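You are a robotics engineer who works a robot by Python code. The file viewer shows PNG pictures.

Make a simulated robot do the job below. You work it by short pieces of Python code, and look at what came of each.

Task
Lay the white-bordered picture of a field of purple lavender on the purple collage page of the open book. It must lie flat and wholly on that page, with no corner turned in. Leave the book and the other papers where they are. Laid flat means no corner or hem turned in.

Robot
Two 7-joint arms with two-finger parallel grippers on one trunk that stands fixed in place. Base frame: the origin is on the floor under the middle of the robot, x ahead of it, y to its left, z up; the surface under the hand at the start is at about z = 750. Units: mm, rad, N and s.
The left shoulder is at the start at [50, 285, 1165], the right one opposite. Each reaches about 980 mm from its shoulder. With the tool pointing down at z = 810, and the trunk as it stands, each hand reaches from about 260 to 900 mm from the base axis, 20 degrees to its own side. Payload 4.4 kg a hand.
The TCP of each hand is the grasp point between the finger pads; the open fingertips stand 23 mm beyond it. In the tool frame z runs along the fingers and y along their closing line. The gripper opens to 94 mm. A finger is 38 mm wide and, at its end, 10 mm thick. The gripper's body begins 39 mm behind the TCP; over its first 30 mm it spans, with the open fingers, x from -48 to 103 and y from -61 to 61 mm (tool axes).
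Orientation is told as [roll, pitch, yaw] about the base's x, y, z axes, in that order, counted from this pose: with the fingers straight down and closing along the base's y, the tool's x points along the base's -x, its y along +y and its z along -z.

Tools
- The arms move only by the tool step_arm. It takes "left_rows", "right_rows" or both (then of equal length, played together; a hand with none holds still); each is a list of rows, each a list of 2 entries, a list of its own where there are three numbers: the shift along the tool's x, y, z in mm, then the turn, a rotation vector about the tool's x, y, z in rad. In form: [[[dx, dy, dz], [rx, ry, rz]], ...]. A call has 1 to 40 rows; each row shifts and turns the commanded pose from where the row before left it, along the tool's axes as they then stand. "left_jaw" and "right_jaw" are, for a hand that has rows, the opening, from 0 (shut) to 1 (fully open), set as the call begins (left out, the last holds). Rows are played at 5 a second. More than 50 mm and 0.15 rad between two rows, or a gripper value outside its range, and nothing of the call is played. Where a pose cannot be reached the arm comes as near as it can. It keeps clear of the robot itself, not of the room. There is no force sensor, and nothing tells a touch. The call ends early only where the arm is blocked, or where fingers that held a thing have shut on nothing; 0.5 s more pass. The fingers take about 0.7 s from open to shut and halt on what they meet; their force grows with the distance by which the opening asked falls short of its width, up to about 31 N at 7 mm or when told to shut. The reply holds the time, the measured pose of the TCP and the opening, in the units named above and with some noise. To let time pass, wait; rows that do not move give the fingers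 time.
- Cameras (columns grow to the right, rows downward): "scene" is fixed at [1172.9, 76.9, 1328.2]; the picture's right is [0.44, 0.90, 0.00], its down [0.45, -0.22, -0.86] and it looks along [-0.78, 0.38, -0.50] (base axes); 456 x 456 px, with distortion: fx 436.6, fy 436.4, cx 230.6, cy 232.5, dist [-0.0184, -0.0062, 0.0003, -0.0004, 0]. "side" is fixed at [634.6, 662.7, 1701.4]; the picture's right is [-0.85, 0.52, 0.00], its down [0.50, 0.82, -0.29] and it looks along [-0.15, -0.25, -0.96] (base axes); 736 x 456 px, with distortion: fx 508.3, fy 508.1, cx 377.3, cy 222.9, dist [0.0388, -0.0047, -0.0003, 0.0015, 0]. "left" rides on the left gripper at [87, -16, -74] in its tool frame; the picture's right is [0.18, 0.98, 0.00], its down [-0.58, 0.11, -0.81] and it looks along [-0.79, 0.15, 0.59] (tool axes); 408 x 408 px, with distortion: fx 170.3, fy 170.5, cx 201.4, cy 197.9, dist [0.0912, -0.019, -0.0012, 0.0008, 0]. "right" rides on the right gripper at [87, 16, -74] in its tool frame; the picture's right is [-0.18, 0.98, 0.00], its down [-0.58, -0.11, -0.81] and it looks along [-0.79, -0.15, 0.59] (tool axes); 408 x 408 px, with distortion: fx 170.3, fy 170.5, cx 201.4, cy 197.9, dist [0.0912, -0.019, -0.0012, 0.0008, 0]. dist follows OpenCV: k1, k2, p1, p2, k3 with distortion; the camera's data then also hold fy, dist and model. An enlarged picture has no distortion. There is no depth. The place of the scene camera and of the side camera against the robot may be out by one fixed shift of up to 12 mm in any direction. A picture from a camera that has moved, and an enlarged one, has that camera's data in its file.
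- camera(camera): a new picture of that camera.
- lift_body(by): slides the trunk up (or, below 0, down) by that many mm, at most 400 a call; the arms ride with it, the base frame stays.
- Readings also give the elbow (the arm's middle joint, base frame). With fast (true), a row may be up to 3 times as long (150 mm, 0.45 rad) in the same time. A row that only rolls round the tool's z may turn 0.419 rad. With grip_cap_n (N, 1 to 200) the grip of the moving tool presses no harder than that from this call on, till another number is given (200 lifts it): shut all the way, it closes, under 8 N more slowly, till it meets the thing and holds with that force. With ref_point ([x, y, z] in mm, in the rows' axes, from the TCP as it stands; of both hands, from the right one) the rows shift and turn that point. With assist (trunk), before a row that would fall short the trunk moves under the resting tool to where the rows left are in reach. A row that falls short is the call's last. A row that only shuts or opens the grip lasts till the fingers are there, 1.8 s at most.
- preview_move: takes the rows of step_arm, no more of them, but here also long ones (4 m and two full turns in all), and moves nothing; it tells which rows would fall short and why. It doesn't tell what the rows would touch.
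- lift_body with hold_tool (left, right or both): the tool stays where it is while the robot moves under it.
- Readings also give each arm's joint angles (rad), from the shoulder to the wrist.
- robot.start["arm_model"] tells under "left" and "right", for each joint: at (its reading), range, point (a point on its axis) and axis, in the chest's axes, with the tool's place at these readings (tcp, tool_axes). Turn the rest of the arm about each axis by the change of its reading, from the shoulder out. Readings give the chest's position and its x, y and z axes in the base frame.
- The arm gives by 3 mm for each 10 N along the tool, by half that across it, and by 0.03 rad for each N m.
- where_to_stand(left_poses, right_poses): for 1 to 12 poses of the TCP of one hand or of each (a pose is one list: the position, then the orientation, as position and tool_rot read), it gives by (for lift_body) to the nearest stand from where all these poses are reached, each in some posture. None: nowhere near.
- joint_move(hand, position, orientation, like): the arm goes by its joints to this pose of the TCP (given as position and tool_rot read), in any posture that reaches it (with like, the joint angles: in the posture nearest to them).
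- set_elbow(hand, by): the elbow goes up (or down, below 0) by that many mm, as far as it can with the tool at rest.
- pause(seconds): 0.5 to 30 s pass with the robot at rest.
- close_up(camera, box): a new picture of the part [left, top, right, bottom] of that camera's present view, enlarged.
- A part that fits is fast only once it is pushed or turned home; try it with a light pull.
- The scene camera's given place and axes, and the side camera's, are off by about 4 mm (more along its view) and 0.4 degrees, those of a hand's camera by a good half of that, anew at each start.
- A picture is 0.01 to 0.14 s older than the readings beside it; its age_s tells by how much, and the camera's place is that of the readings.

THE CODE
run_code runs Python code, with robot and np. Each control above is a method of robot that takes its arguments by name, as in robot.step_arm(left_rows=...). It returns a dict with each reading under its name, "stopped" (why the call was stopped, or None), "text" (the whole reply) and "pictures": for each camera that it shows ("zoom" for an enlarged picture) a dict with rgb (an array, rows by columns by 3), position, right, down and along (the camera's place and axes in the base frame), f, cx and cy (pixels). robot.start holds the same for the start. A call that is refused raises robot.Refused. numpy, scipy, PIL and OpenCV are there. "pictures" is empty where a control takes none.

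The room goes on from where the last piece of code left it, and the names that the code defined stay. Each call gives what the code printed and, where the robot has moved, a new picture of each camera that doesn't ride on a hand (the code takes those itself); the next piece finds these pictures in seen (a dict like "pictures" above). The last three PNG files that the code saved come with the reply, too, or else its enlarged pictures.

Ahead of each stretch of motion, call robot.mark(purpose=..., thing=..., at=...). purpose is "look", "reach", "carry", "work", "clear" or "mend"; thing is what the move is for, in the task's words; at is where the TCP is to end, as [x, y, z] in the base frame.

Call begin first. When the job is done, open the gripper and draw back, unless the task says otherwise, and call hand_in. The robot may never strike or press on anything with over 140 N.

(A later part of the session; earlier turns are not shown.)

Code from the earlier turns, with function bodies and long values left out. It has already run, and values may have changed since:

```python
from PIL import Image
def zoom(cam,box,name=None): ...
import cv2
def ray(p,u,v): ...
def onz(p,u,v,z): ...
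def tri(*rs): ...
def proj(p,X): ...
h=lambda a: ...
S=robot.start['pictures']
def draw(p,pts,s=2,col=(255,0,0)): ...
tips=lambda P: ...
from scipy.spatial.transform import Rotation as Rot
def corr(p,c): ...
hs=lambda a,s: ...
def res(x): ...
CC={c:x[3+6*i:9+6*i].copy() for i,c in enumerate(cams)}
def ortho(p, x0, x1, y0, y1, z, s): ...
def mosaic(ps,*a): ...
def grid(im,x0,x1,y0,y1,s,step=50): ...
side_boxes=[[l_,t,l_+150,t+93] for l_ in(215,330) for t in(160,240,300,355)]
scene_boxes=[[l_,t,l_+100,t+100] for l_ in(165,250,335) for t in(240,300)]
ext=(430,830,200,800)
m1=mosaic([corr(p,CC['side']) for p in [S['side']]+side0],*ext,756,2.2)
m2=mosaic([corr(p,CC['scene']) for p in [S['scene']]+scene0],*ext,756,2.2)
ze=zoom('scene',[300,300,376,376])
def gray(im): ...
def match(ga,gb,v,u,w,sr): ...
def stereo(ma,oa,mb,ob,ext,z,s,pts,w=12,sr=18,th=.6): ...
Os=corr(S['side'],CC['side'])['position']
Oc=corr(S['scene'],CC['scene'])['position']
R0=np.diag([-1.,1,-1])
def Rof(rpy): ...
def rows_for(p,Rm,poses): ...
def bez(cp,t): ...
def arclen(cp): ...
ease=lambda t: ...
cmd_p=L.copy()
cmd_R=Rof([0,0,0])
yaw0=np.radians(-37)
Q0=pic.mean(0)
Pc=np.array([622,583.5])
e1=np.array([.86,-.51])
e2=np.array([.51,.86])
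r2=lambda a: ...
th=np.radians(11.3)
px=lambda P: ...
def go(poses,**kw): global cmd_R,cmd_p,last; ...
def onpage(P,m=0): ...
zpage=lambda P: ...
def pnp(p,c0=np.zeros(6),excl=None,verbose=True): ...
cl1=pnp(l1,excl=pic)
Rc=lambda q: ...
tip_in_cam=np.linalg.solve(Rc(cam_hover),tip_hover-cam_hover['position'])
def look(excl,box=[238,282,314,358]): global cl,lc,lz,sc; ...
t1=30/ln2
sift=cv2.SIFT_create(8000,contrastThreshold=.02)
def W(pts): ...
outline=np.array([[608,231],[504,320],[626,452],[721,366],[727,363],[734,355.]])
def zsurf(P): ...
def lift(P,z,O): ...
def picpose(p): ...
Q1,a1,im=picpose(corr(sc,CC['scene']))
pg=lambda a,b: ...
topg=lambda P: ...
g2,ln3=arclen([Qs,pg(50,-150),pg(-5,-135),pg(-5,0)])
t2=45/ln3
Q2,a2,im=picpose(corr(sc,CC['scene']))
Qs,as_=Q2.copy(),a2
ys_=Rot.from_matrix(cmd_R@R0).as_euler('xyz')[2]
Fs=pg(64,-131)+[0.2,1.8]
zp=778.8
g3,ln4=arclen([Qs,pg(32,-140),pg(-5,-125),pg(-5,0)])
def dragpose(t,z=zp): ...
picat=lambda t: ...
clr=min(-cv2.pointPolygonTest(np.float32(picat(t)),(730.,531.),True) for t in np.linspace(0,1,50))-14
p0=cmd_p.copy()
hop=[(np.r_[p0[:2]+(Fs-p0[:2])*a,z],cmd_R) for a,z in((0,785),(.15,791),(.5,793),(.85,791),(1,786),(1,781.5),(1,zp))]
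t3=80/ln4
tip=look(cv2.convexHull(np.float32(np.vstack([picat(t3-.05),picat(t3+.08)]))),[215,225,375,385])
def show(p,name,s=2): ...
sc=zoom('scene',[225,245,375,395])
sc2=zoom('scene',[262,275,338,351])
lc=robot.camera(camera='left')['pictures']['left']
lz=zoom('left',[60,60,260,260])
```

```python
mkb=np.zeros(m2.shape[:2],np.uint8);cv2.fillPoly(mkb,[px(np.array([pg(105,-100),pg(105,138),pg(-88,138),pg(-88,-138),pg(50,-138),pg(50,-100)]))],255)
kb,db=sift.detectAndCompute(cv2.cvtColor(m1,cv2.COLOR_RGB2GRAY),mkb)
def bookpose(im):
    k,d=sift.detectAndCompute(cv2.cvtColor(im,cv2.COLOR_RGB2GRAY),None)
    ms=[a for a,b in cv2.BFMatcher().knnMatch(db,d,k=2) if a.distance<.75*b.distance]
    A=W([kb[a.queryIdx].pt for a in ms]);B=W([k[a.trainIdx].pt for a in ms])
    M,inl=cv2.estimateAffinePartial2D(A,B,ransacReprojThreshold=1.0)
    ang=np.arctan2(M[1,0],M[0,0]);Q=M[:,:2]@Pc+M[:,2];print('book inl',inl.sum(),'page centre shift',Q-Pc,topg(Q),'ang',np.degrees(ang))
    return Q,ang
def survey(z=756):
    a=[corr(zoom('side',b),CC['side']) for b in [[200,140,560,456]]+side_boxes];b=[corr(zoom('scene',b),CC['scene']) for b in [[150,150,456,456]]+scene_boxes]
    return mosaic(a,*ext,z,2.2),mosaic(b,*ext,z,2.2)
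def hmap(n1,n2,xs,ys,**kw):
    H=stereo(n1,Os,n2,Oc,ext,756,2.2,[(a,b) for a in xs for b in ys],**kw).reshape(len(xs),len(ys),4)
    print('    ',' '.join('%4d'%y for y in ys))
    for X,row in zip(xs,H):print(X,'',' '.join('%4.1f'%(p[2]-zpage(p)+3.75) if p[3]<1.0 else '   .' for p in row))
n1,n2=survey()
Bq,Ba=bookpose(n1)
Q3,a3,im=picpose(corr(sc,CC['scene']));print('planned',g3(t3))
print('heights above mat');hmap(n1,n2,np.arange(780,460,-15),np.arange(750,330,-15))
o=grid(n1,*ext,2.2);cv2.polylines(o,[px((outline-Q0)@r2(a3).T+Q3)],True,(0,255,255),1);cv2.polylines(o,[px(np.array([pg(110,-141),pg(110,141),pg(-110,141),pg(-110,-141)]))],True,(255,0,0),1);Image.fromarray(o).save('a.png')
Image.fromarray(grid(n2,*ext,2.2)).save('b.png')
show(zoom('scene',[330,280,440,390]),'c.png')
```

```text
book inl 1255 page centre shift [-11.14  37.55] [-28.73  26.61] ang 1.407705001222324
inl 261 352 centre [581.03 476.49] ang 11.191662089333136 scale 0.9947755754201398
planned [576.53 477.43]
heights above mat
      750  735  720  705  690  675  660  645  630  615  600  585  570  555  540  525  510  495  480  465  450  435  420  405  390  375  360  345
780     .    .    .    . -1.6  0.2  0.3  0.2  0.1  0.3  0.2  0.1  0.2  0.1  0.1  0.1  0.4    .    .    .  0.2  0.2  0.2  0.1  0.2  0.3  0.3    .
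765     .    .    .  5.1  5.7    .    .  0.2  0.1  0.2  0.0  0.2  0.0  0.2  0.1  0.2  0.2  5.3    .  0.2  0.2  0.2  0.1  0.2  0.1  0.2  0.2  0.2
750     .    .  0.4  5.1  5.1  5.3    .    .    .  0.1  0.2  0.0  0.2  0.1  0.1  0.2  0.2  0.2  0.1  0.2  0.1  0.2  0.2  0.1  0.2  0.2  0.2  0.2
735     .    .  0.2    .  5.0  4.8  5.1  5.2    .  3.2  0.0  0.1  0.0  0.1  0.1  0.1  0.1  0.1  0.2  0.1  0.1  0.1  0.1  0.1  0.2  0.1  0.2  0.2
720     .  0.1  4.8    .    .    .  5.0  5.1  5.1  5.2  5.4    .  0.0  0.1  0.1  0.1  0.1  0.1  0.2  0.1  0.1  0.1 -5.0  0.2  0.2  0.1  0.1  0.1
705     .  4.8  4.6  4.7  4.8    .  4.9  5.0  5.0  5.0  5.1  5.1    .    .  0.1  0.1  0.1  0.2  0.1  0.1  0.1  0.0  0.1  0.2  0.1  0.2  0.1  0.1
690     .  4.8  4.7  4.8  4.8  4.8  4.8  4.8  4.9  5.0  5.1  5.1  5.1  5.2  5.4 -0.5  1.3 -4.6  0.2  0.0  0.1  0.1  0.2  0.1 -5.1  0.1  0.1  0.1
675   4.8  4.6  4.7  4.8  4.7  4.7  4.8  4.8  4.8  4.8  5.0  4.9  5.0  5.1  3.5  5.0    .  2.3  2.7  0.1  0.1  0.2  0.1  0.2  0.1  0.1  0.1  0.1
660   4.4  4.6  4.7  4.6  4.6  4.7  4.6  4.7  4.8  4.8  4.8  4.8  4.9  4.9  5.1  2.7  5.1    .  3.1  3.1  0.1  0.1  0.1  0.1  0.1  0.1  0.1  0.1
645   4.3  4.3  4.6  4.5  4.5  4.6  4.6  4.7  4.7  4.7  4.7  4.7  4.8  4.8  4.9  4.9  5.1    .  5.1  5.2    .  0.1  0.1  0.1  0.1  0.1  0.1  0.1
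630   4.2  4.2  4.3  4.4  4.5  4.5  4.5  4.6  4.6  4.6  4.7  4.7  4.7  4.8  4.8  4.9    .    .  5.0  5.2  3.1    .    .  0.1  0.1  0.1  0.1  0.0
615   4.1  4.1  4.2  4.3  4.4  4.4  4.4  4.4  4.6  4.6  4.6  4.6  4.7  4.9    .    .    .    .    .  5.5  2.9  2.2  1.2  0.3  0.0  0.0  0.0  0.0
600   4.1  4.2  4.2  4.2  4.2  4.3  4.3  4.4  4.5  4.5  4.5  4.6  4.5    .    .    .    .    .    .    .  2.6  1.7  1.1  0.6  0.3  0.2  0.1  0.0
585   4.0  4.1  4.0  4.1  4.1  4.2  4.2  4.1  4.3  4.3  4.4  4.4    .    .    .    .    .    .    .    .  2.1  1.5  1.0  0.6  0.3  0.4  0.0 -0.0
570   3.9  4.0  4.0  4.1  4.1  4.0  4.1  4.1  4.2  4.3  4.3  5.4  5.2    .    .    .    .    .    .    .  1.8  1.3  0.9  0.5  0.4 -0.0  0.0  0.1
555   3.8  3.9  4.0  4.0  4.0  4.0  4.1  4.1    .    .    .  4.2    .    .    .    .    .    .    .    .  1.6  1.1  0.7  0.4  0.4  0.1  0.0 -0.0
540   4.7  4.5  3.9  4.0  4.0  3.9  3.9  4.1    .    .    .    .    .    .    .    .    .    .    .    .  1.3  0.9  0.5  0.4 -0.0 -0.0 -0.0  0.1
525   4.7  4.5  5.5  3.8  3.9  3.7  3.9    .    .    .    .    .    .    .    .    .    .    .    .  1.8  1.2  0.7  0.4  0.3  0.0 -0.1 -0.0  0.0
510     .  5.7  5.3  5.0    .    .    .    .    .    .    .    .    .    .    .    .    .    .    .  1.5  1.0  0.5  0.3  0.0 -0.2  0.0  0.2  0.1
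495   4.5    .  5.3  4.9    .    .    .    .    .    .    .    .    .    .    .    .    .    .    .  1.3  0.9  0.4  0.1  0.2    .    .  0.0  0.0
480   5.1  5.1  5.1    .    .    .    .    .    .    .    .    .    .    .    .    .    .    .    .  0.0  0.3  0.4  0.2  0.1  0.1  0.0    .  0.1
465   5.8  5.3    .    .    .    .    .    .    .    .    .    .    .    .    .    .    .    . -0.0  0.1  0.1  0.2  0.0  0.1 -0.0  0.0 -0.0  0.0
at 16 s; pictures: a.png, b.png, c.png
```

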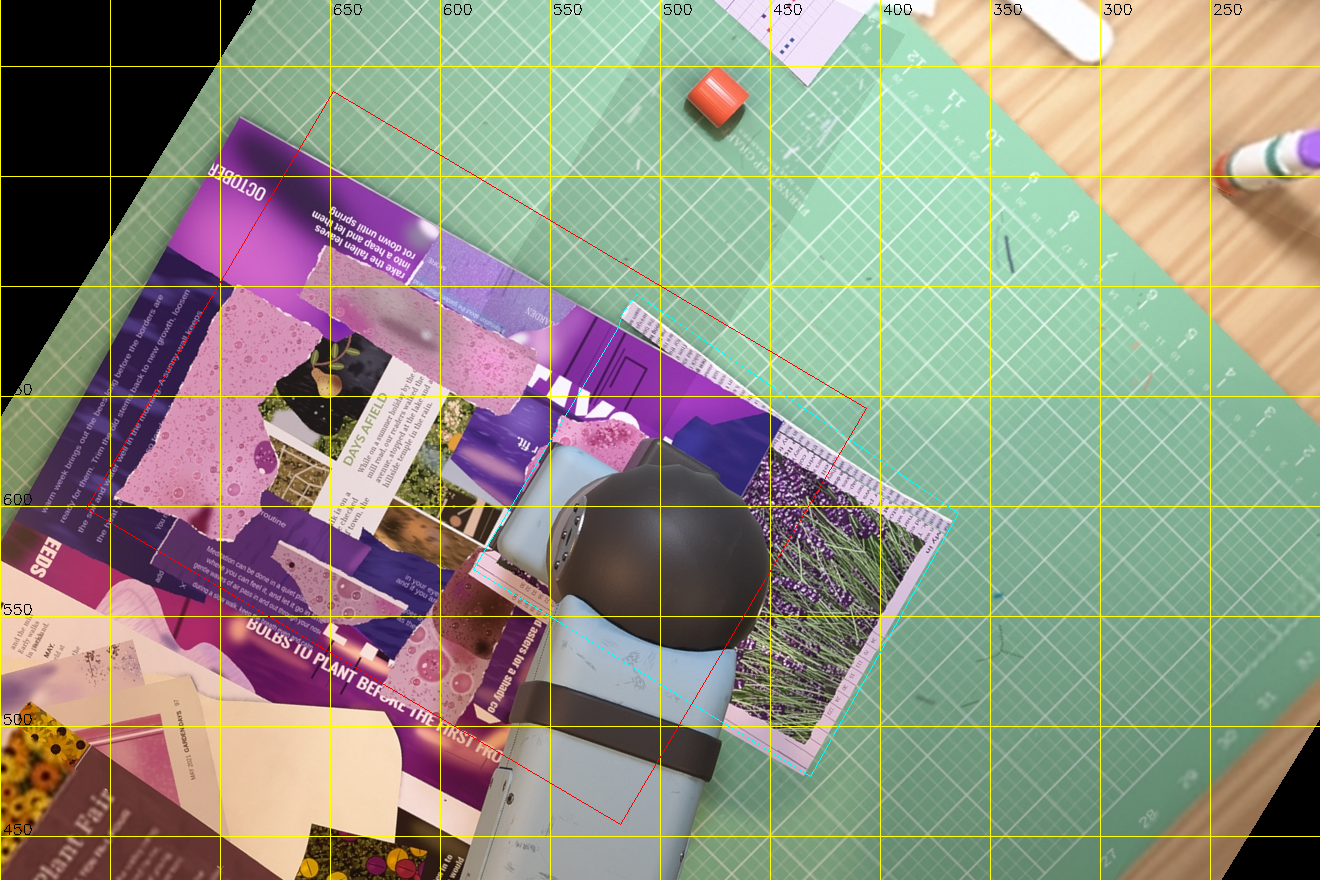

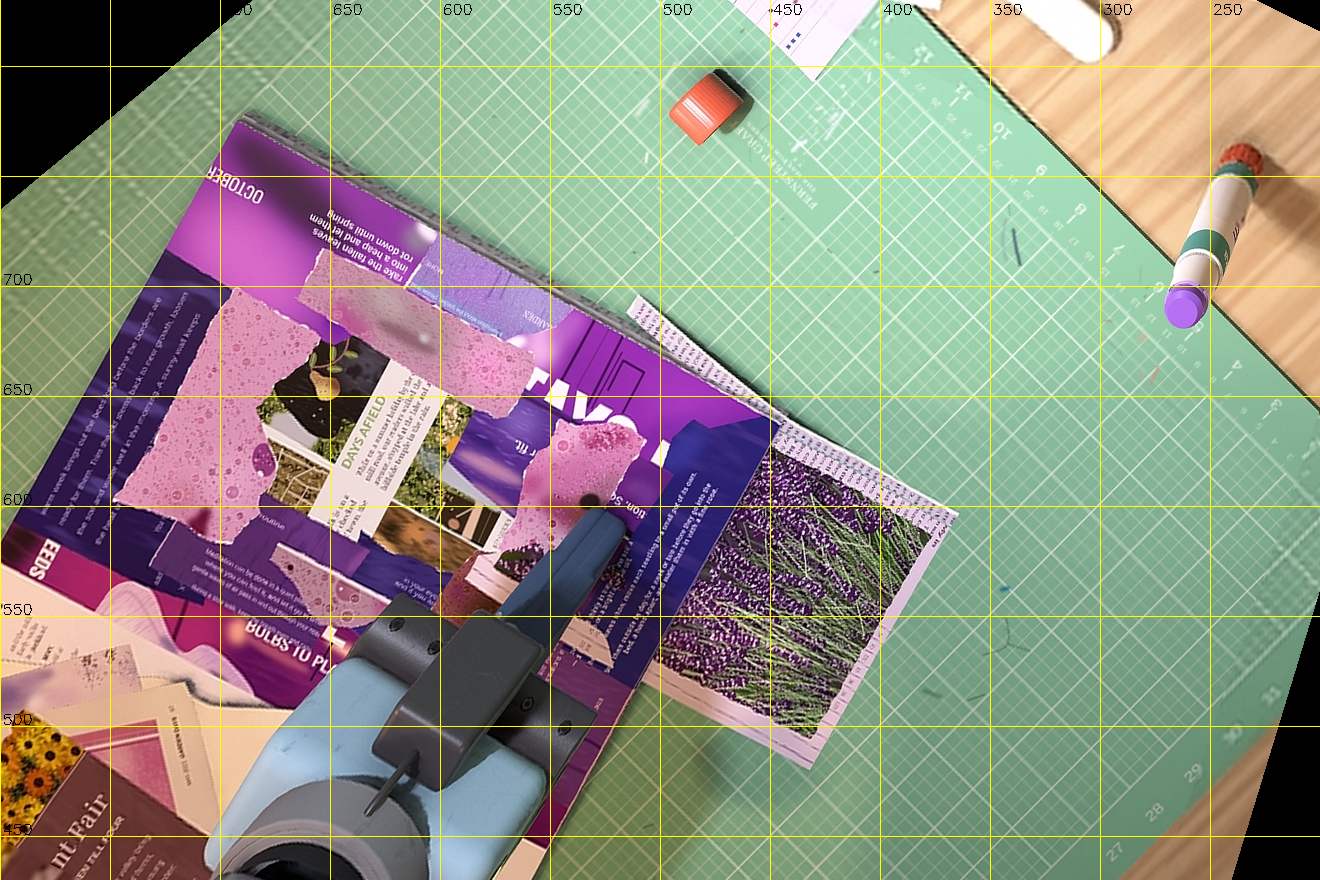

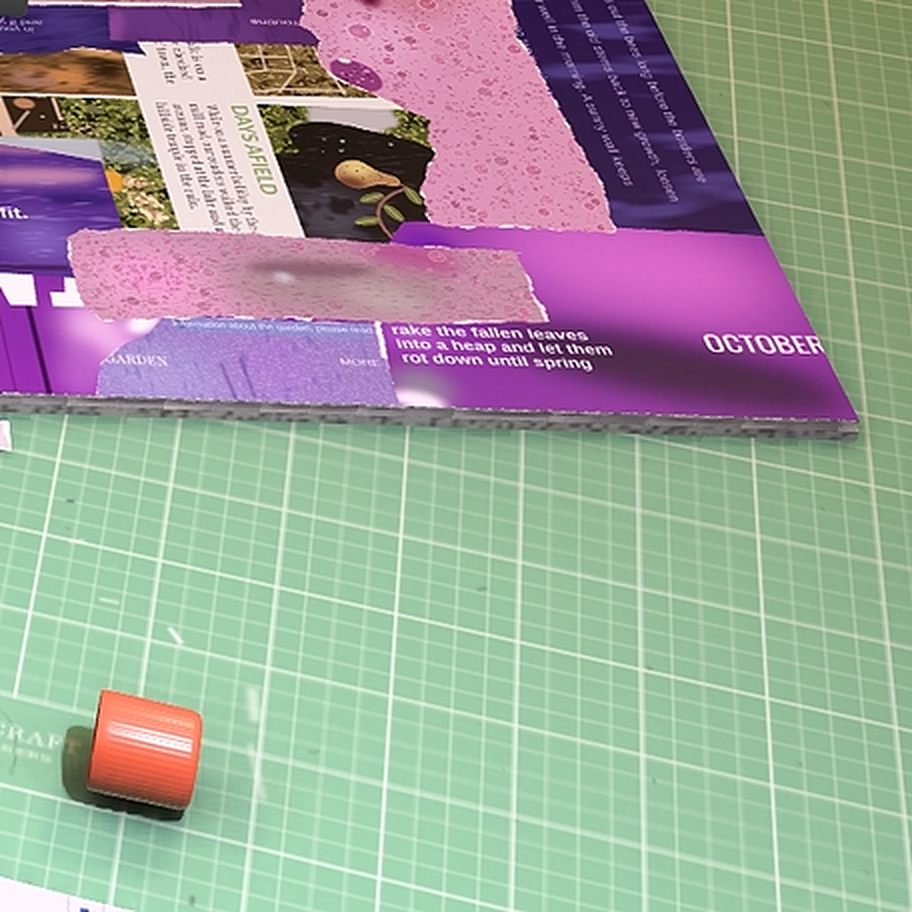

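```python
robot.mark(purpose='mend',thing='open book',at=[float(v) for v in dragpose(0)[0]])
tb=t3*.4
go([dragpose(t3+(tb-t3)*ease(i/9)) for i in range(1,10)])
def state():
    global sc,Bq,Ba,Qn,an
    sd=corr(zoom('side',[250,230,490,440]),CC['side']);Bq,Ba=bookpose(ortho(sd,*ext,756.6,2.2)[0])
    sc=zoom('scene',[195,240,365,410]);show(sc,'a.png');Qn,an,_=picpose(corr(sc,CC['scene']));print('picture centre in page axes',topg(Qn))
    lc=robot.camera(camera='left')['pictures']['left'];lz=zoom('left',[60,60,260,260])
    Image.fromarray(np.hstack([lc['rgb'],lz['rgb']])).resize((1632,816),Image.LANCZOS).save('c.png')
state()
```

```text
cmd [594.47 475.66 778.8 ] stopped None
t: 18.0
left_position: [595.9, 477.2, 778.6]
left_tool_rot: [0.0, 0.0, -0.571]
left_width: 0.0
left_joint angles: [0.749, 0.979, -0.939, 1.524, 1.152, -1.463, -0.147]
left_elbow: [225.1, 625.8, 991.0]
right_position: [583.1, 82.4, 1020.7]
right_tool_rot: [0.0, -0.001, -0.001]
right_width: 94.0
right_joint angles: [1.553, 0.082, -1.508, 1.415, -1.597, 1.628, -1.808]
right_elbow: [468.9, -301.0, 1160.6]
left joints allow a turn about the tool's z of: [2.793, -4.363]
trunk travel left (down, up): [-244.0, 319.0]
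chest position: [-1.2, -0.6, 1165.9]
chest axes: [[1.0, 0.0, 0.001], [0.0, 1.0, 0.0007], [-0.001, -0.0007, 1.0]]
book inl 662 page centre shift [-1.17  8.78] [-5.49  6.96] ang 0.8921125455509121
inl 162 328 centre [592.18 433.98] ang 9.910621722499375 scale 1.002773344763746
picture centre in page axes [  50.61 -143.8 ]
at 20 s; pictures: scene, side, a.png, c.png
```

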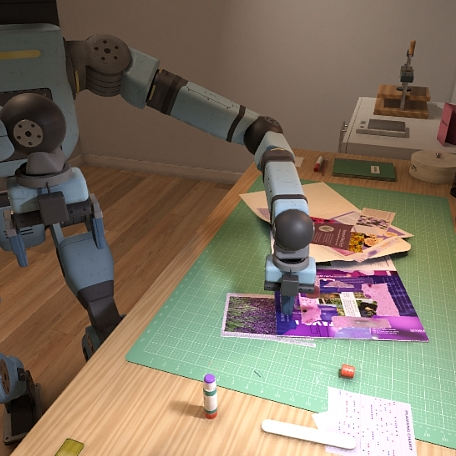

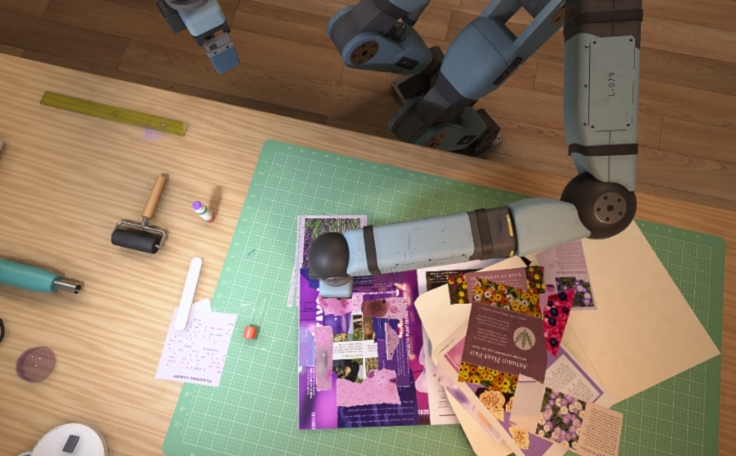

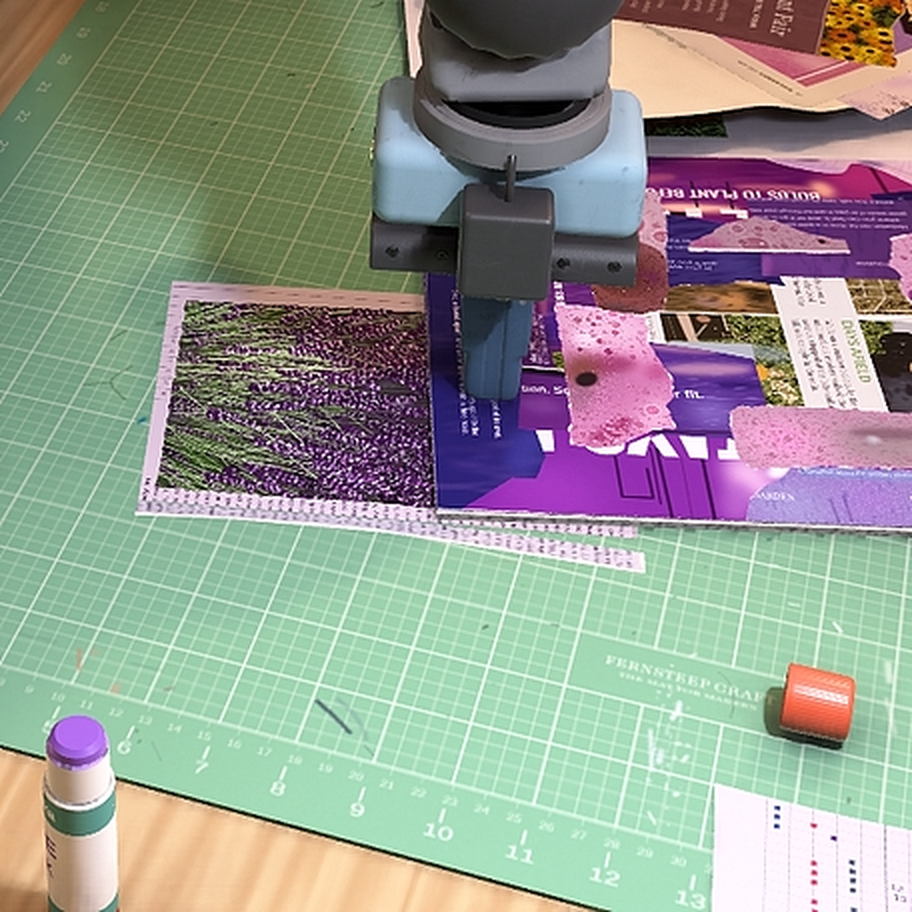

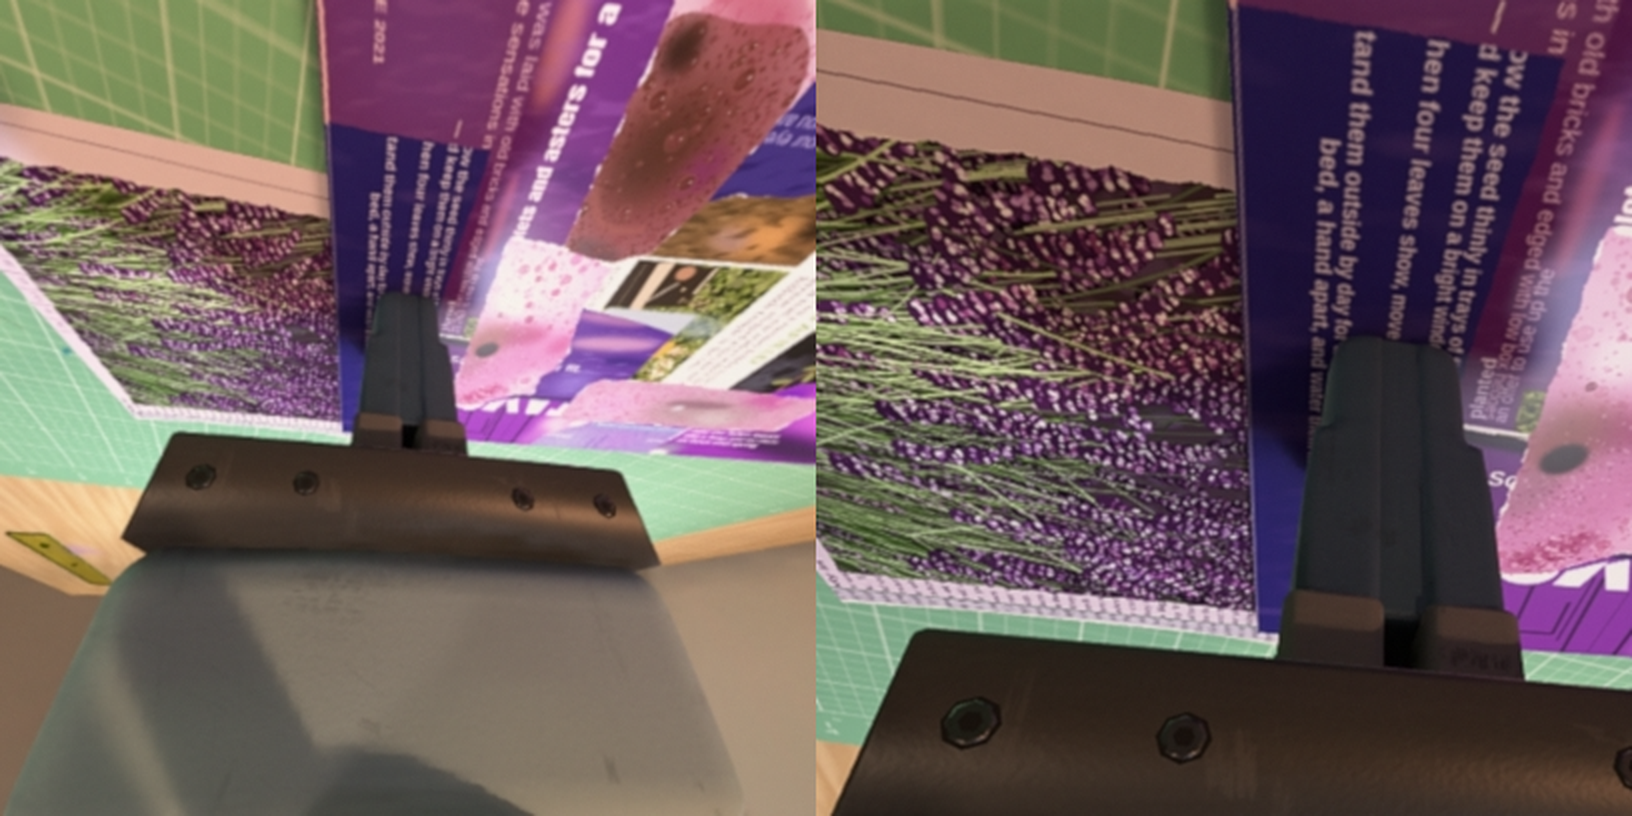

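```python
pa=zoom('scene',[225,140,435,350]);show(pa,'a.png',2.5)
pb=zoom('side',[380,190,736,456]);
cur=robot.camera(camera='side')['pictures']['side']
Image.fromarray(np.hstack([S['side']['rgb'][180:,380:],cur['rgb'][180:,380:]])).resize((712*2+356,276*2+138),Image.LANCZOS).save('b.png')
n1,n2=survey();Bq,Ba=bookpose(n1)
hmap(n1,n2,np.arange(780,440,-20),np.arange(780,330,-15))
show(zoom('scene',[262,300,338,376]),'c.png',2.5)
```

```text
book inl 1432 page centre shift [ 2.57 10.52] [-3.15 10.36] ang 1.2194184251910556
      780  765  750  735  720  705  690  675  660  645  630  615  600  585  570  555  540  525  510  495  480  465  450  435  420  405  390  375  360  345
780     .    .    .    .    .    .  0.3    .    .    .    .  0.3  0.1  0.1  0.1  0.1  0.1  0.2  0.4    .    .    .  0.2  0.2  0.2  0.1  0.2  0.3  0.3    .
760     .    .    .    .    .  0.3  0.1  3.8  3.8  4.1    .  3.6  3.2    .    .    .  0.2  0.2  0.2  0.2    .  0.2  0.2  0.2  0.1  0.3  0.1  0.2  0.1  0.2
740     .    .    .    .  0.3  0.2  2.2    .    .    .  3.9  4.0  4.0  3.5  3.3  0.3  0.2  0.2  0.2  0.2  0.1  0.1  0.2  0.2  0.2  0.1  0.1  0.2  0.2  0.1
720     .    .    .  0.2  0.2  4.2  3.7  3.8  3.9    .  4.0  3.9  3.9  4.1  4.0  4.1  3.4  3.3  0.2  0.1  0.2  0.1  0.1  0.1  0.1  0.1  0.2  0.2  0.2  0.1
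700     .    .  0.3  0.2  4.7  3.9  3.9  4.0  3.9  4.0  4.0  3.9  4.0  4.1  4.1  4.2  4.2  4.1  3.6    .  0.2  0.4  0.2  0.1  0.2  0.2  0.2  0.1  0.1  0.1
680     .  0.4  0.2  4.7  3.9  3.9  3.9  3.9  3.9  3.9  4.0  4.0  4.0  4.2  4.1  4.1  4.2  4.3  5.2    .  4.1    .  0.4  0.3  0.1  0.2  0.1  0.1  0.1  0.1
660     .  0.3  0.3  3.8  3.8  3.8  3.9  4.0  4.0  4.0  4.0  3.9  4.0  4.0  4.1  4.1  4.3  4.1  4.3  4.4  4.4    .  4.2    .    .  0.3  0.1  0.1  0.1  0.1
640   0.2  0.3  4.8  3.8  3.8  3.9  3.9  4.0  4.1  4.0  4.1  4.0  4.1  4.2  4.1  4.1  4.2  4.3  4.3    .    .  4.5    .    .  0.4  0.3  0.3  0.3  0.1  0.1
620   0.3    .  4.0  4.0  4.0  4.0  4.0  4.1  4.1  4.1  4.1  4.1  4.2  4.2  4.2  4.2  4.2  4.2  4.3    .    .    .    .    .    .    .  0.3  0.3  0.3  0.2
600     .  4.0  3.9  3.9  3.9  4.0  4.0  4.0  4.1  4.2  4.1  4.1  4.1  4.2  4.2  4.2  4.2  4.2    .    .    .    .    .    .    .    .    .  0.4  0.3  0.3
580   5.0  3.9  4.1  4.1  4.0  4.2  4.0  4.1  4.2  4.2  4.1  4.2  4.1  4.2  4.2  4.2  4.2  4.2  4.2    .    .    .    .    .    .    .    .  0.3  0.4  0.3
560   3.6  4.3  4.3  3.8  3.9  4.0  4.1  4.2  4.1  4.1  4.1  4.2  4.4  4.2  4.3    .    .    .    .    .    .    .    .    .    .    .    .  0.3  0.3  0.0
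540     .    .    .    .    .    .  4.2  4.2  4.2  4.1  4.2  4.3  4.3    .    .    .    .    .    .    .    .    .    .    .    .    .  0.3  0.3  0.2  0.1
520     .    . 10.3    .    .    .    .    .    .    .    .  4.3    .    .    .    .    .    .    .    .    .    .    .    .    .  0.2  0.4  0.3  0.2  0.2
500     .    .    .    .    .    .    .    .    .    .    .    .    .    .    .    .    .    .    .    .    .    .    .    .    .  0.5  0.3  0.2  0.1  0.1
480     .    .    .    .    .    .    .    .    .    .    .    .    .    . -4.6    .    .    .    .    .    .    .    .    .  5.0  0.0  0.2 -0.0  0.1  0.1
460     .    .    .  6.0    .    .    .  6.2    .    .    .    .    .    .    .    .    .    .    .    .    .    .    .    .  0.1  0.1  0.0    .  0.0  0.0
at 20 s; pictures: a.png, b.png, c.png
```

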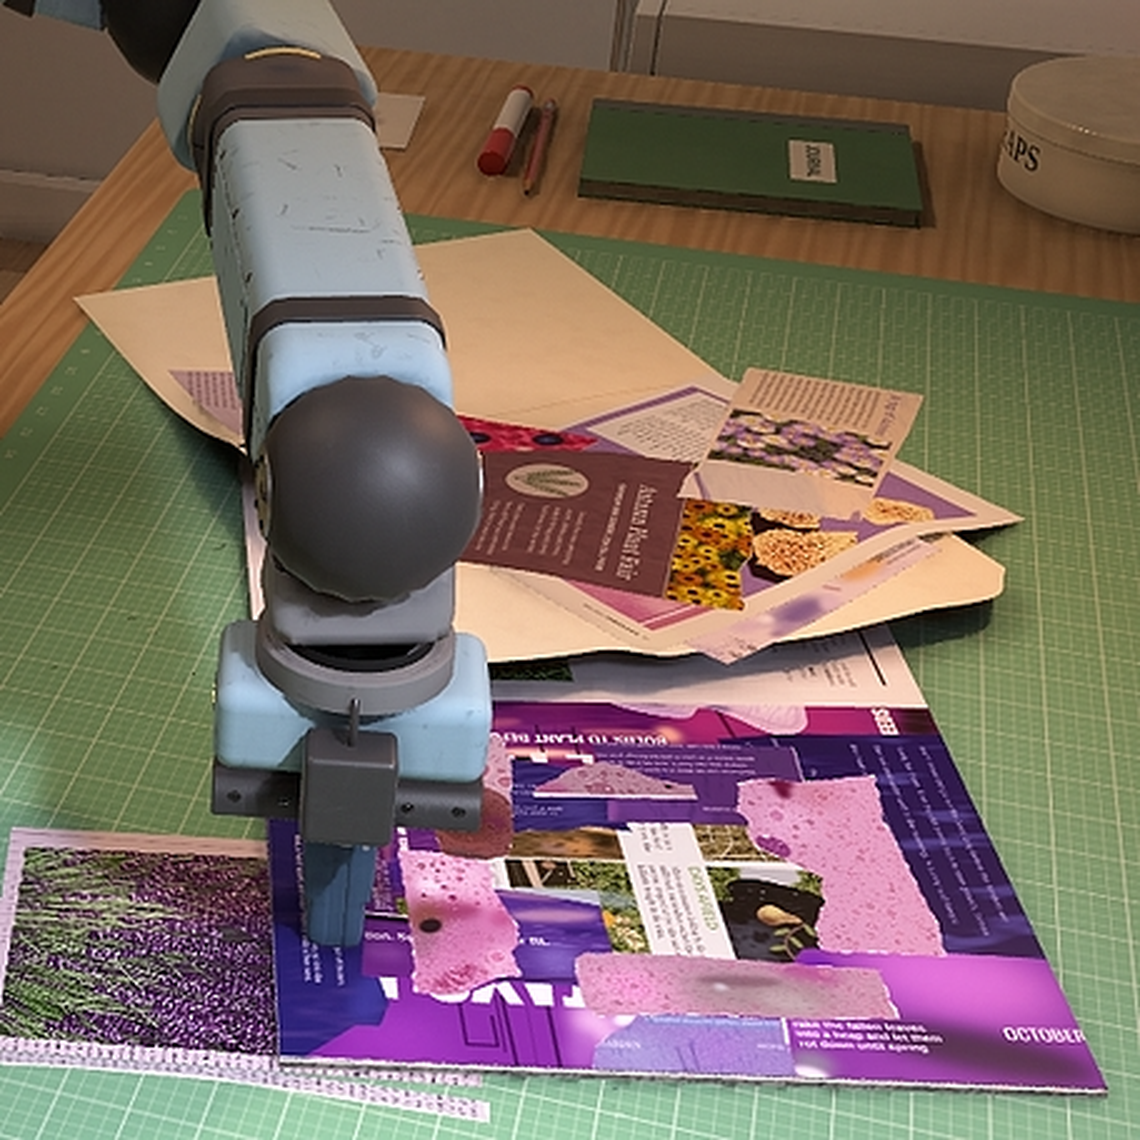

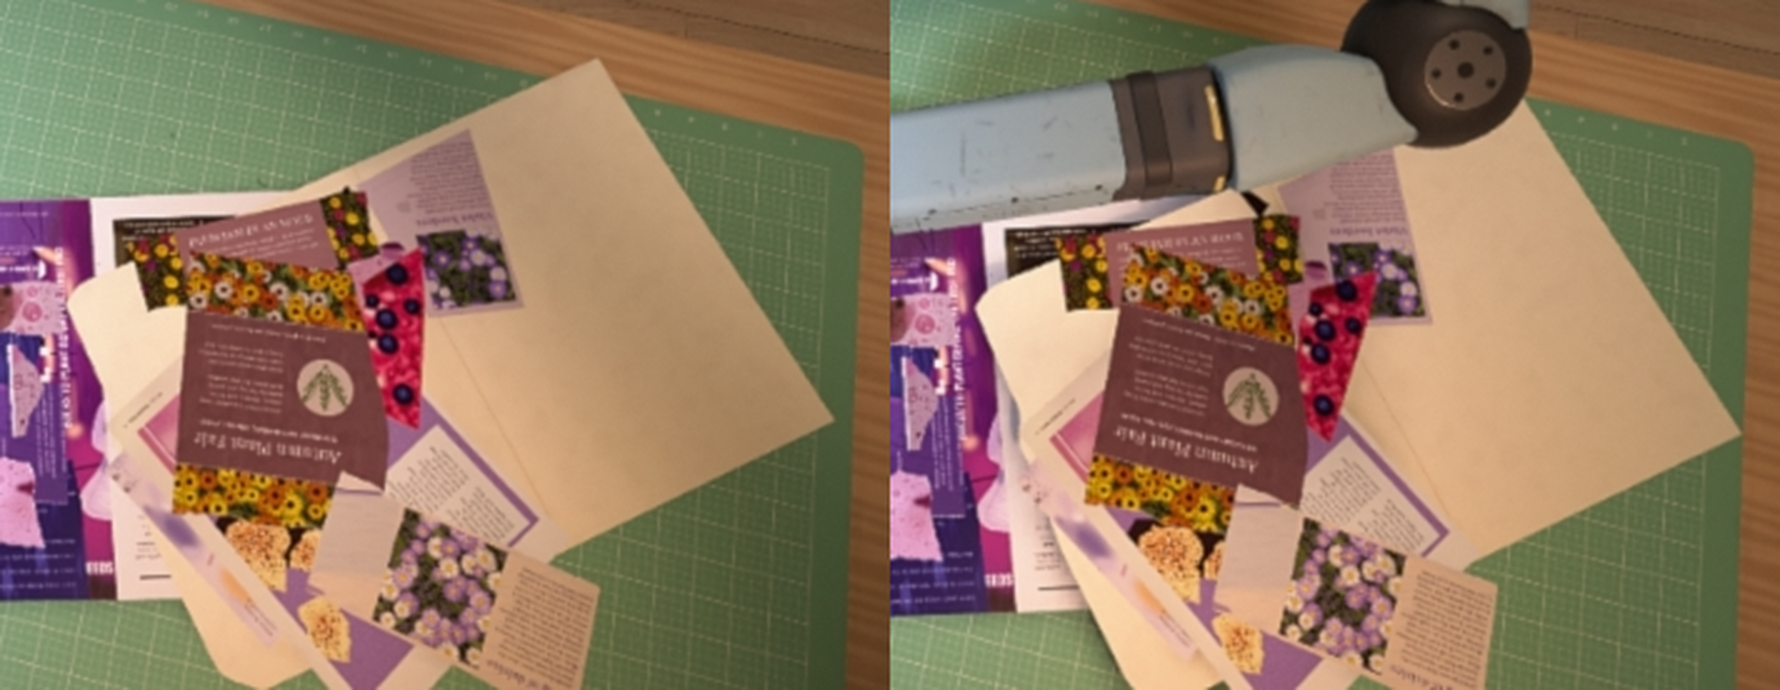

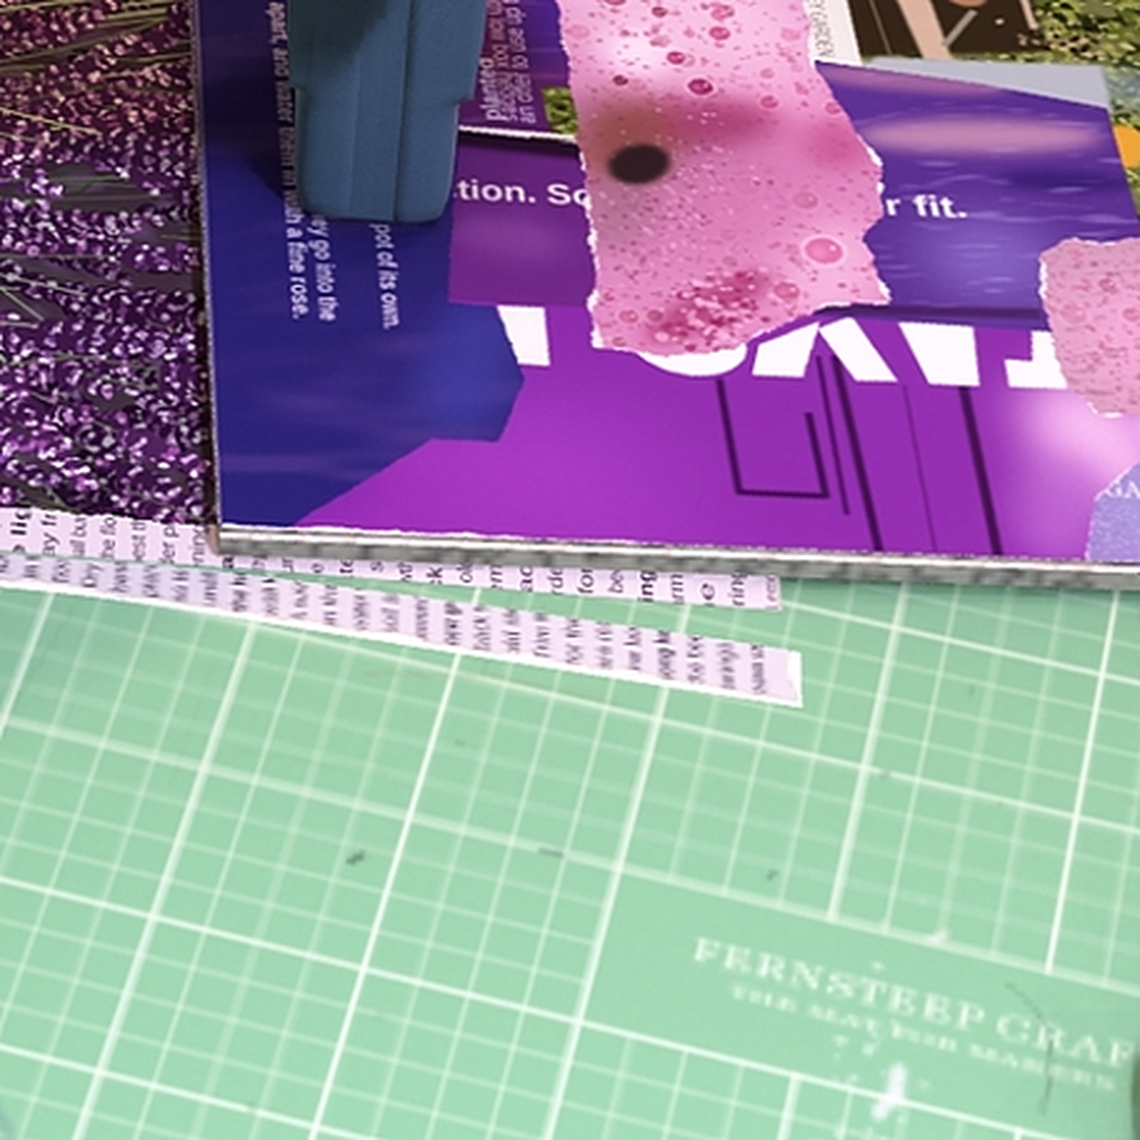

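```python
show(zoom('side',[465,225,587,301]),'a.png')
A_=robot.camera(camera='scene')['pictures']['scene']['rgb'];B_=robot.camera(camera='side')['pictures']['side']['rgb']
rr=robot.pause(seconds=1.0);print(rr['t'],rr['left_position'],rr['chest position'])
A2=robot.camera(camera='scene')['pictures']['scene']['rgb'];B2=robot.camera(camera='side')['pictures']['side']['rgb']
Image.fromarray(np.hstack([A_[150:400,200:],A2[150:400,200:]])).resize((1536,750),Image.LANCZOS).save('b.png')
show(zoom('side',[380,190,736,456]),'c.png')
sd=corr(zoom('side',[250,230,490,440]),CC['side']);Bq,Ba=bookpose(ortho(sd,*ext,756.6,2.2)[0])
```

```text
21.2 [595.3, 477.2, 780.5] [-0.6, -0.2, 1164.6]
book inl 678 page centre shift [ 2.61 10.29] [-3.   10.18] ang 1.2140998607610627
at 21 s; pictures: scene, side, a.png, b.png, c.png
```

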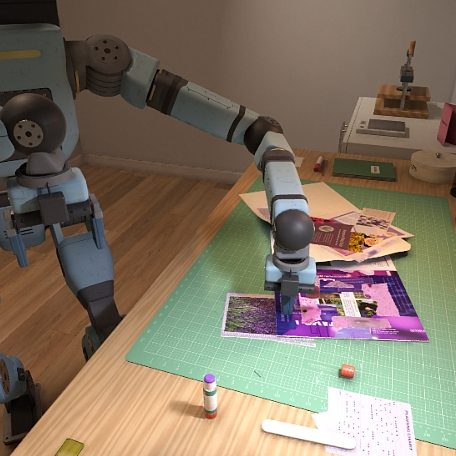

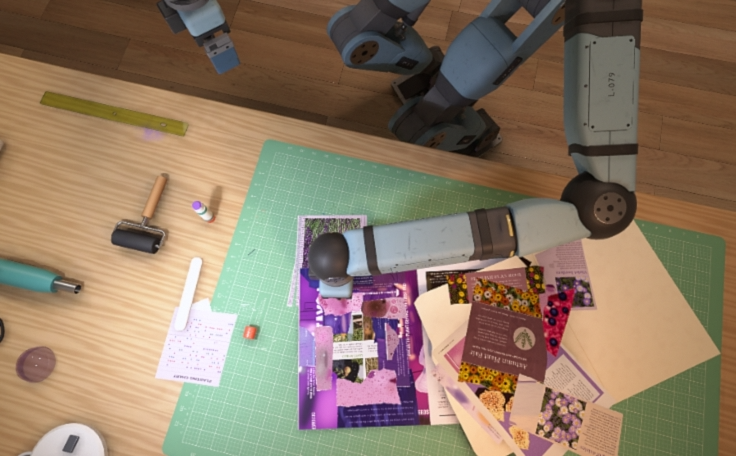

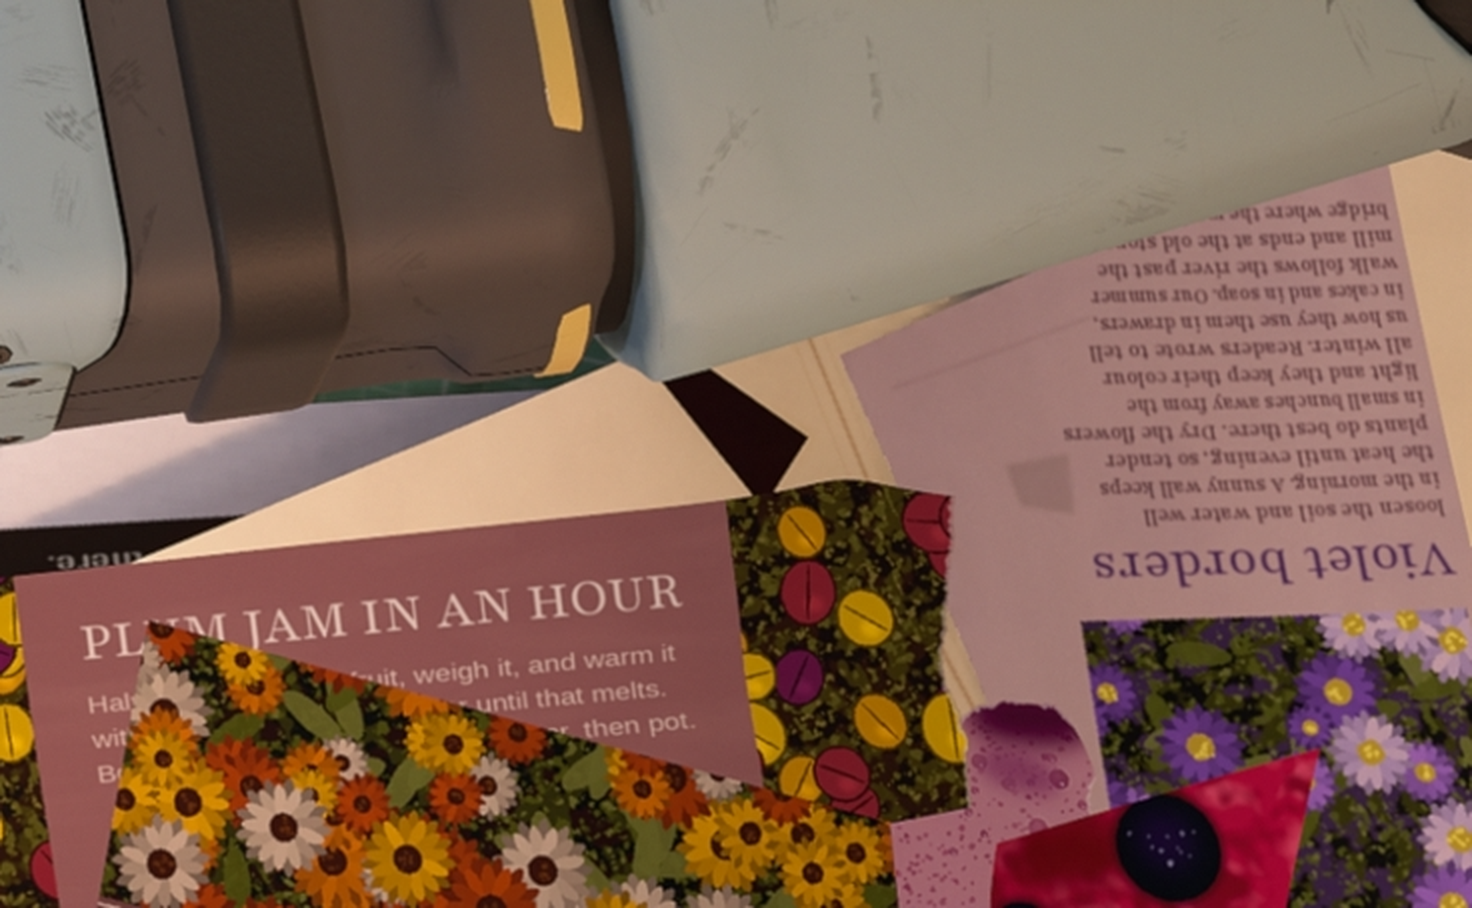

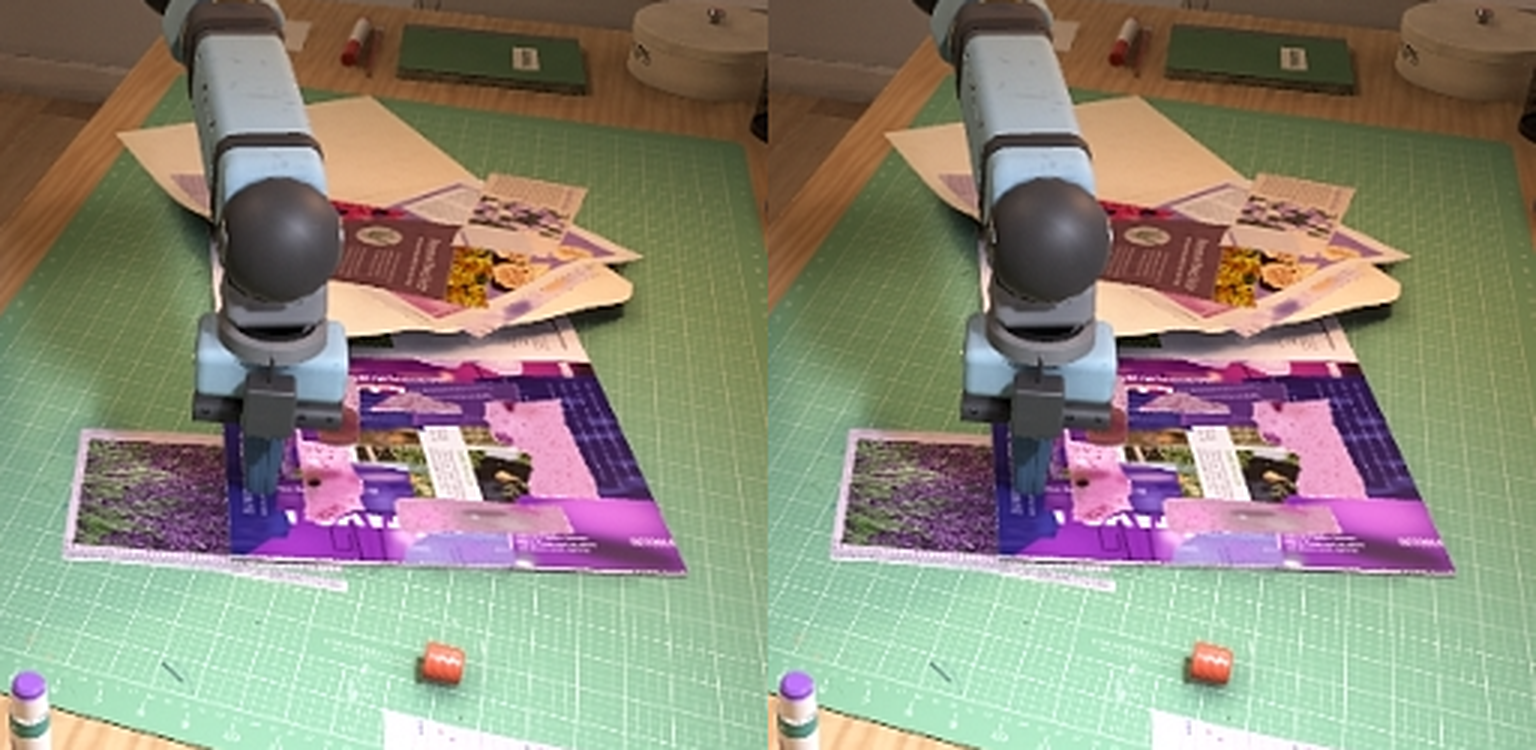

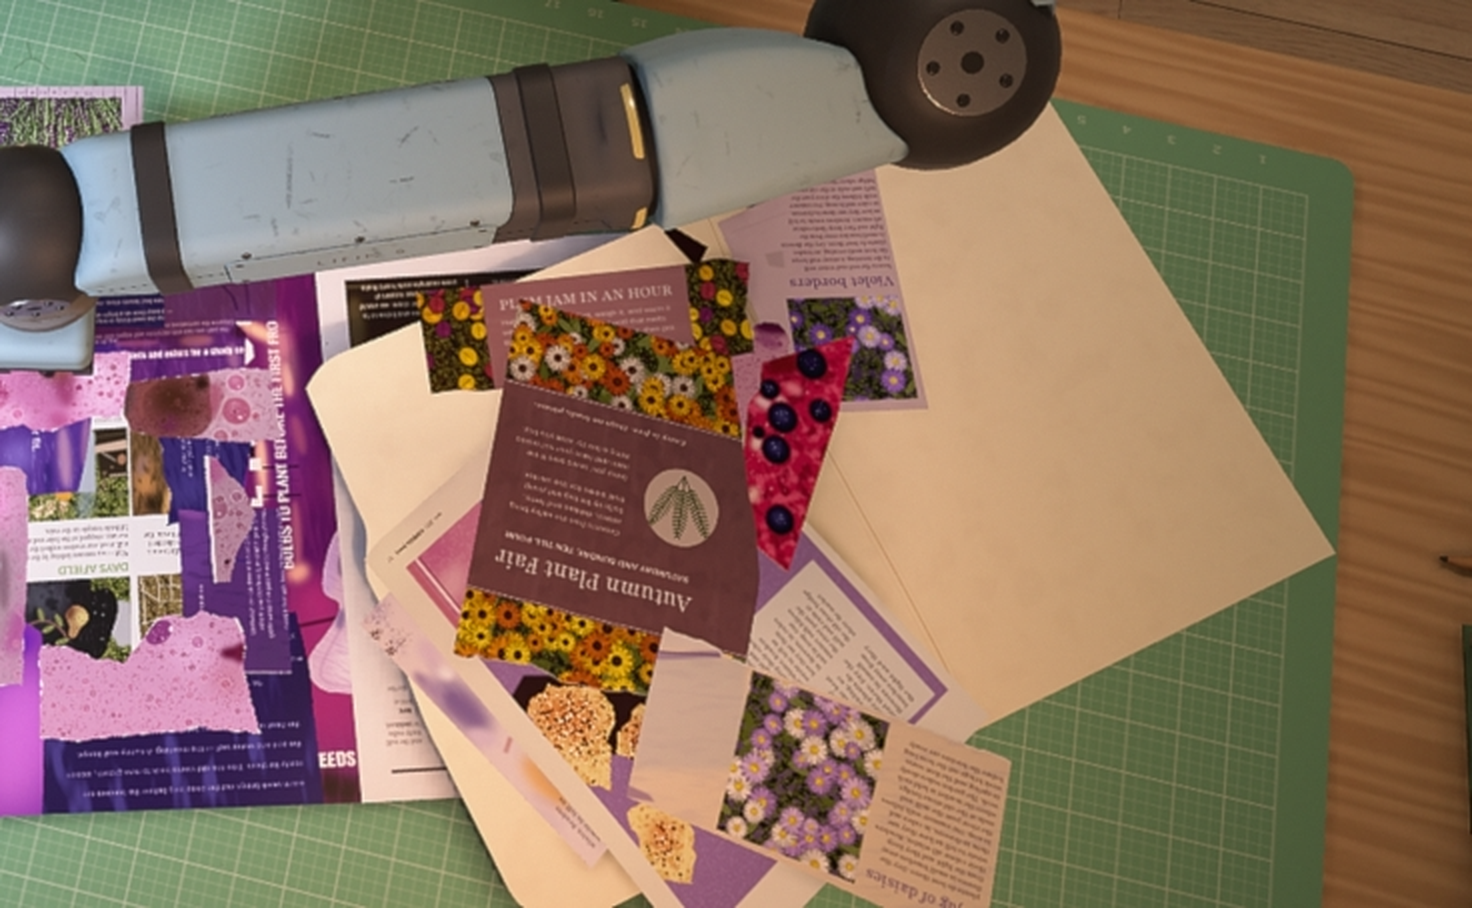

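```python
def unbook(p):
    q=dict(p);Rz=Rot.from_euler('z',-Ba).as_matrix()
    q['position']=Rz@(p['position']-np.r_[Bq,0])+np.r_[Pc,0]
    for k in('right','down','along'):q[k]=Rz@p[k]
    return q
lc=robot.camera(camera='left')['pictures']['left'];u_=unbook(lc);c_=pnp(u_,cl1);q=corr(u_,c_);tp=q['position']+Rc(q)@tip_in_cam;print('tip above bare page',tp[2]-zpage(tp),tp)
sc=zoom('scene',[210,260,330,380]);Qn,an,im=picpose(corr(sc,CC['scene']))
ol=(outline-Q0)@r2(an).T+Qn;print(ol,topg(ol))
bk=(np.array([pg(110,-141),pg(110,141),pg(-110,141),pg(-110,-141)])-Pc)@r2(Ba).T+Bq
u1=(ol[0]-ol[1])/np.linalg.norm(ol[0]-ol[1]);u2=np.array([-u1[1],u1[0]]);mid=(ol[0]+ol[1])/2
print('AB mid',mid,'dir',np.degrees(np.arctan2(u1[1],u1[0])),'free length',(bk[0]-mid)@u2,(bk[3]-mid)@u2)
e3=(330,830,150,700)
big=mosaic([corr(S['side'],CC['side'])],*e3,752,2.0);big2=mosaic([corr(robot.camera(camera='scene')['pictures']['scene'],CC['scene']),corr(sc,CC['scene'])],*e3,752.6,2.0)
Image.fromarray(grid(big2,*e3,2.0)).save('a.png')
ca=zoom('scene',[309,333,385,409]);cb=zoom('side',[190,294,312,370])
Image.fromarray(np.hstack([ze['rgb'][175:305,250:380],ca['rgb'][163:293,163:293],cb['rgb'][162:292,303:433]])).resize((1560,520),Image.LANCZOS).save('b.png')
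```

```text
code6:6: RuntimeWarning: overflow encountered in cast
  uv=proj(p,P).astype(np.float32).reshape(*X.shape,2)
421 med res 0.08158990842348306 [-2.54  1.14  0.27] [ 0.01  0.19 -0.04]
tip above bare page -0.45001339498492143 [590.26 464.53 755.83]
inl 455 811 centre [592.15 434.05] ang 10.041247906418073 scale 1.0030962576138416
[[605.65 321.94]
 [487.73 391.44]
 [584.84 542.69]
 [693.38 474.58]
 [699.81 472.67]
 [708.1  466.01]] [[ 119.33 -233.28]
 [ -17.53 -233.65]
 [ -11.14  -54.04]
 [ 116.94  -57.27]
 [ 123.44  -55.63]
 [ 133.97  -57.13]]
AB mid [546.69 356.69] dir -30.514645971929255 free length 104.90648174656457 100.83791069672085
at 21 s; pictures: a.png, b.png
```

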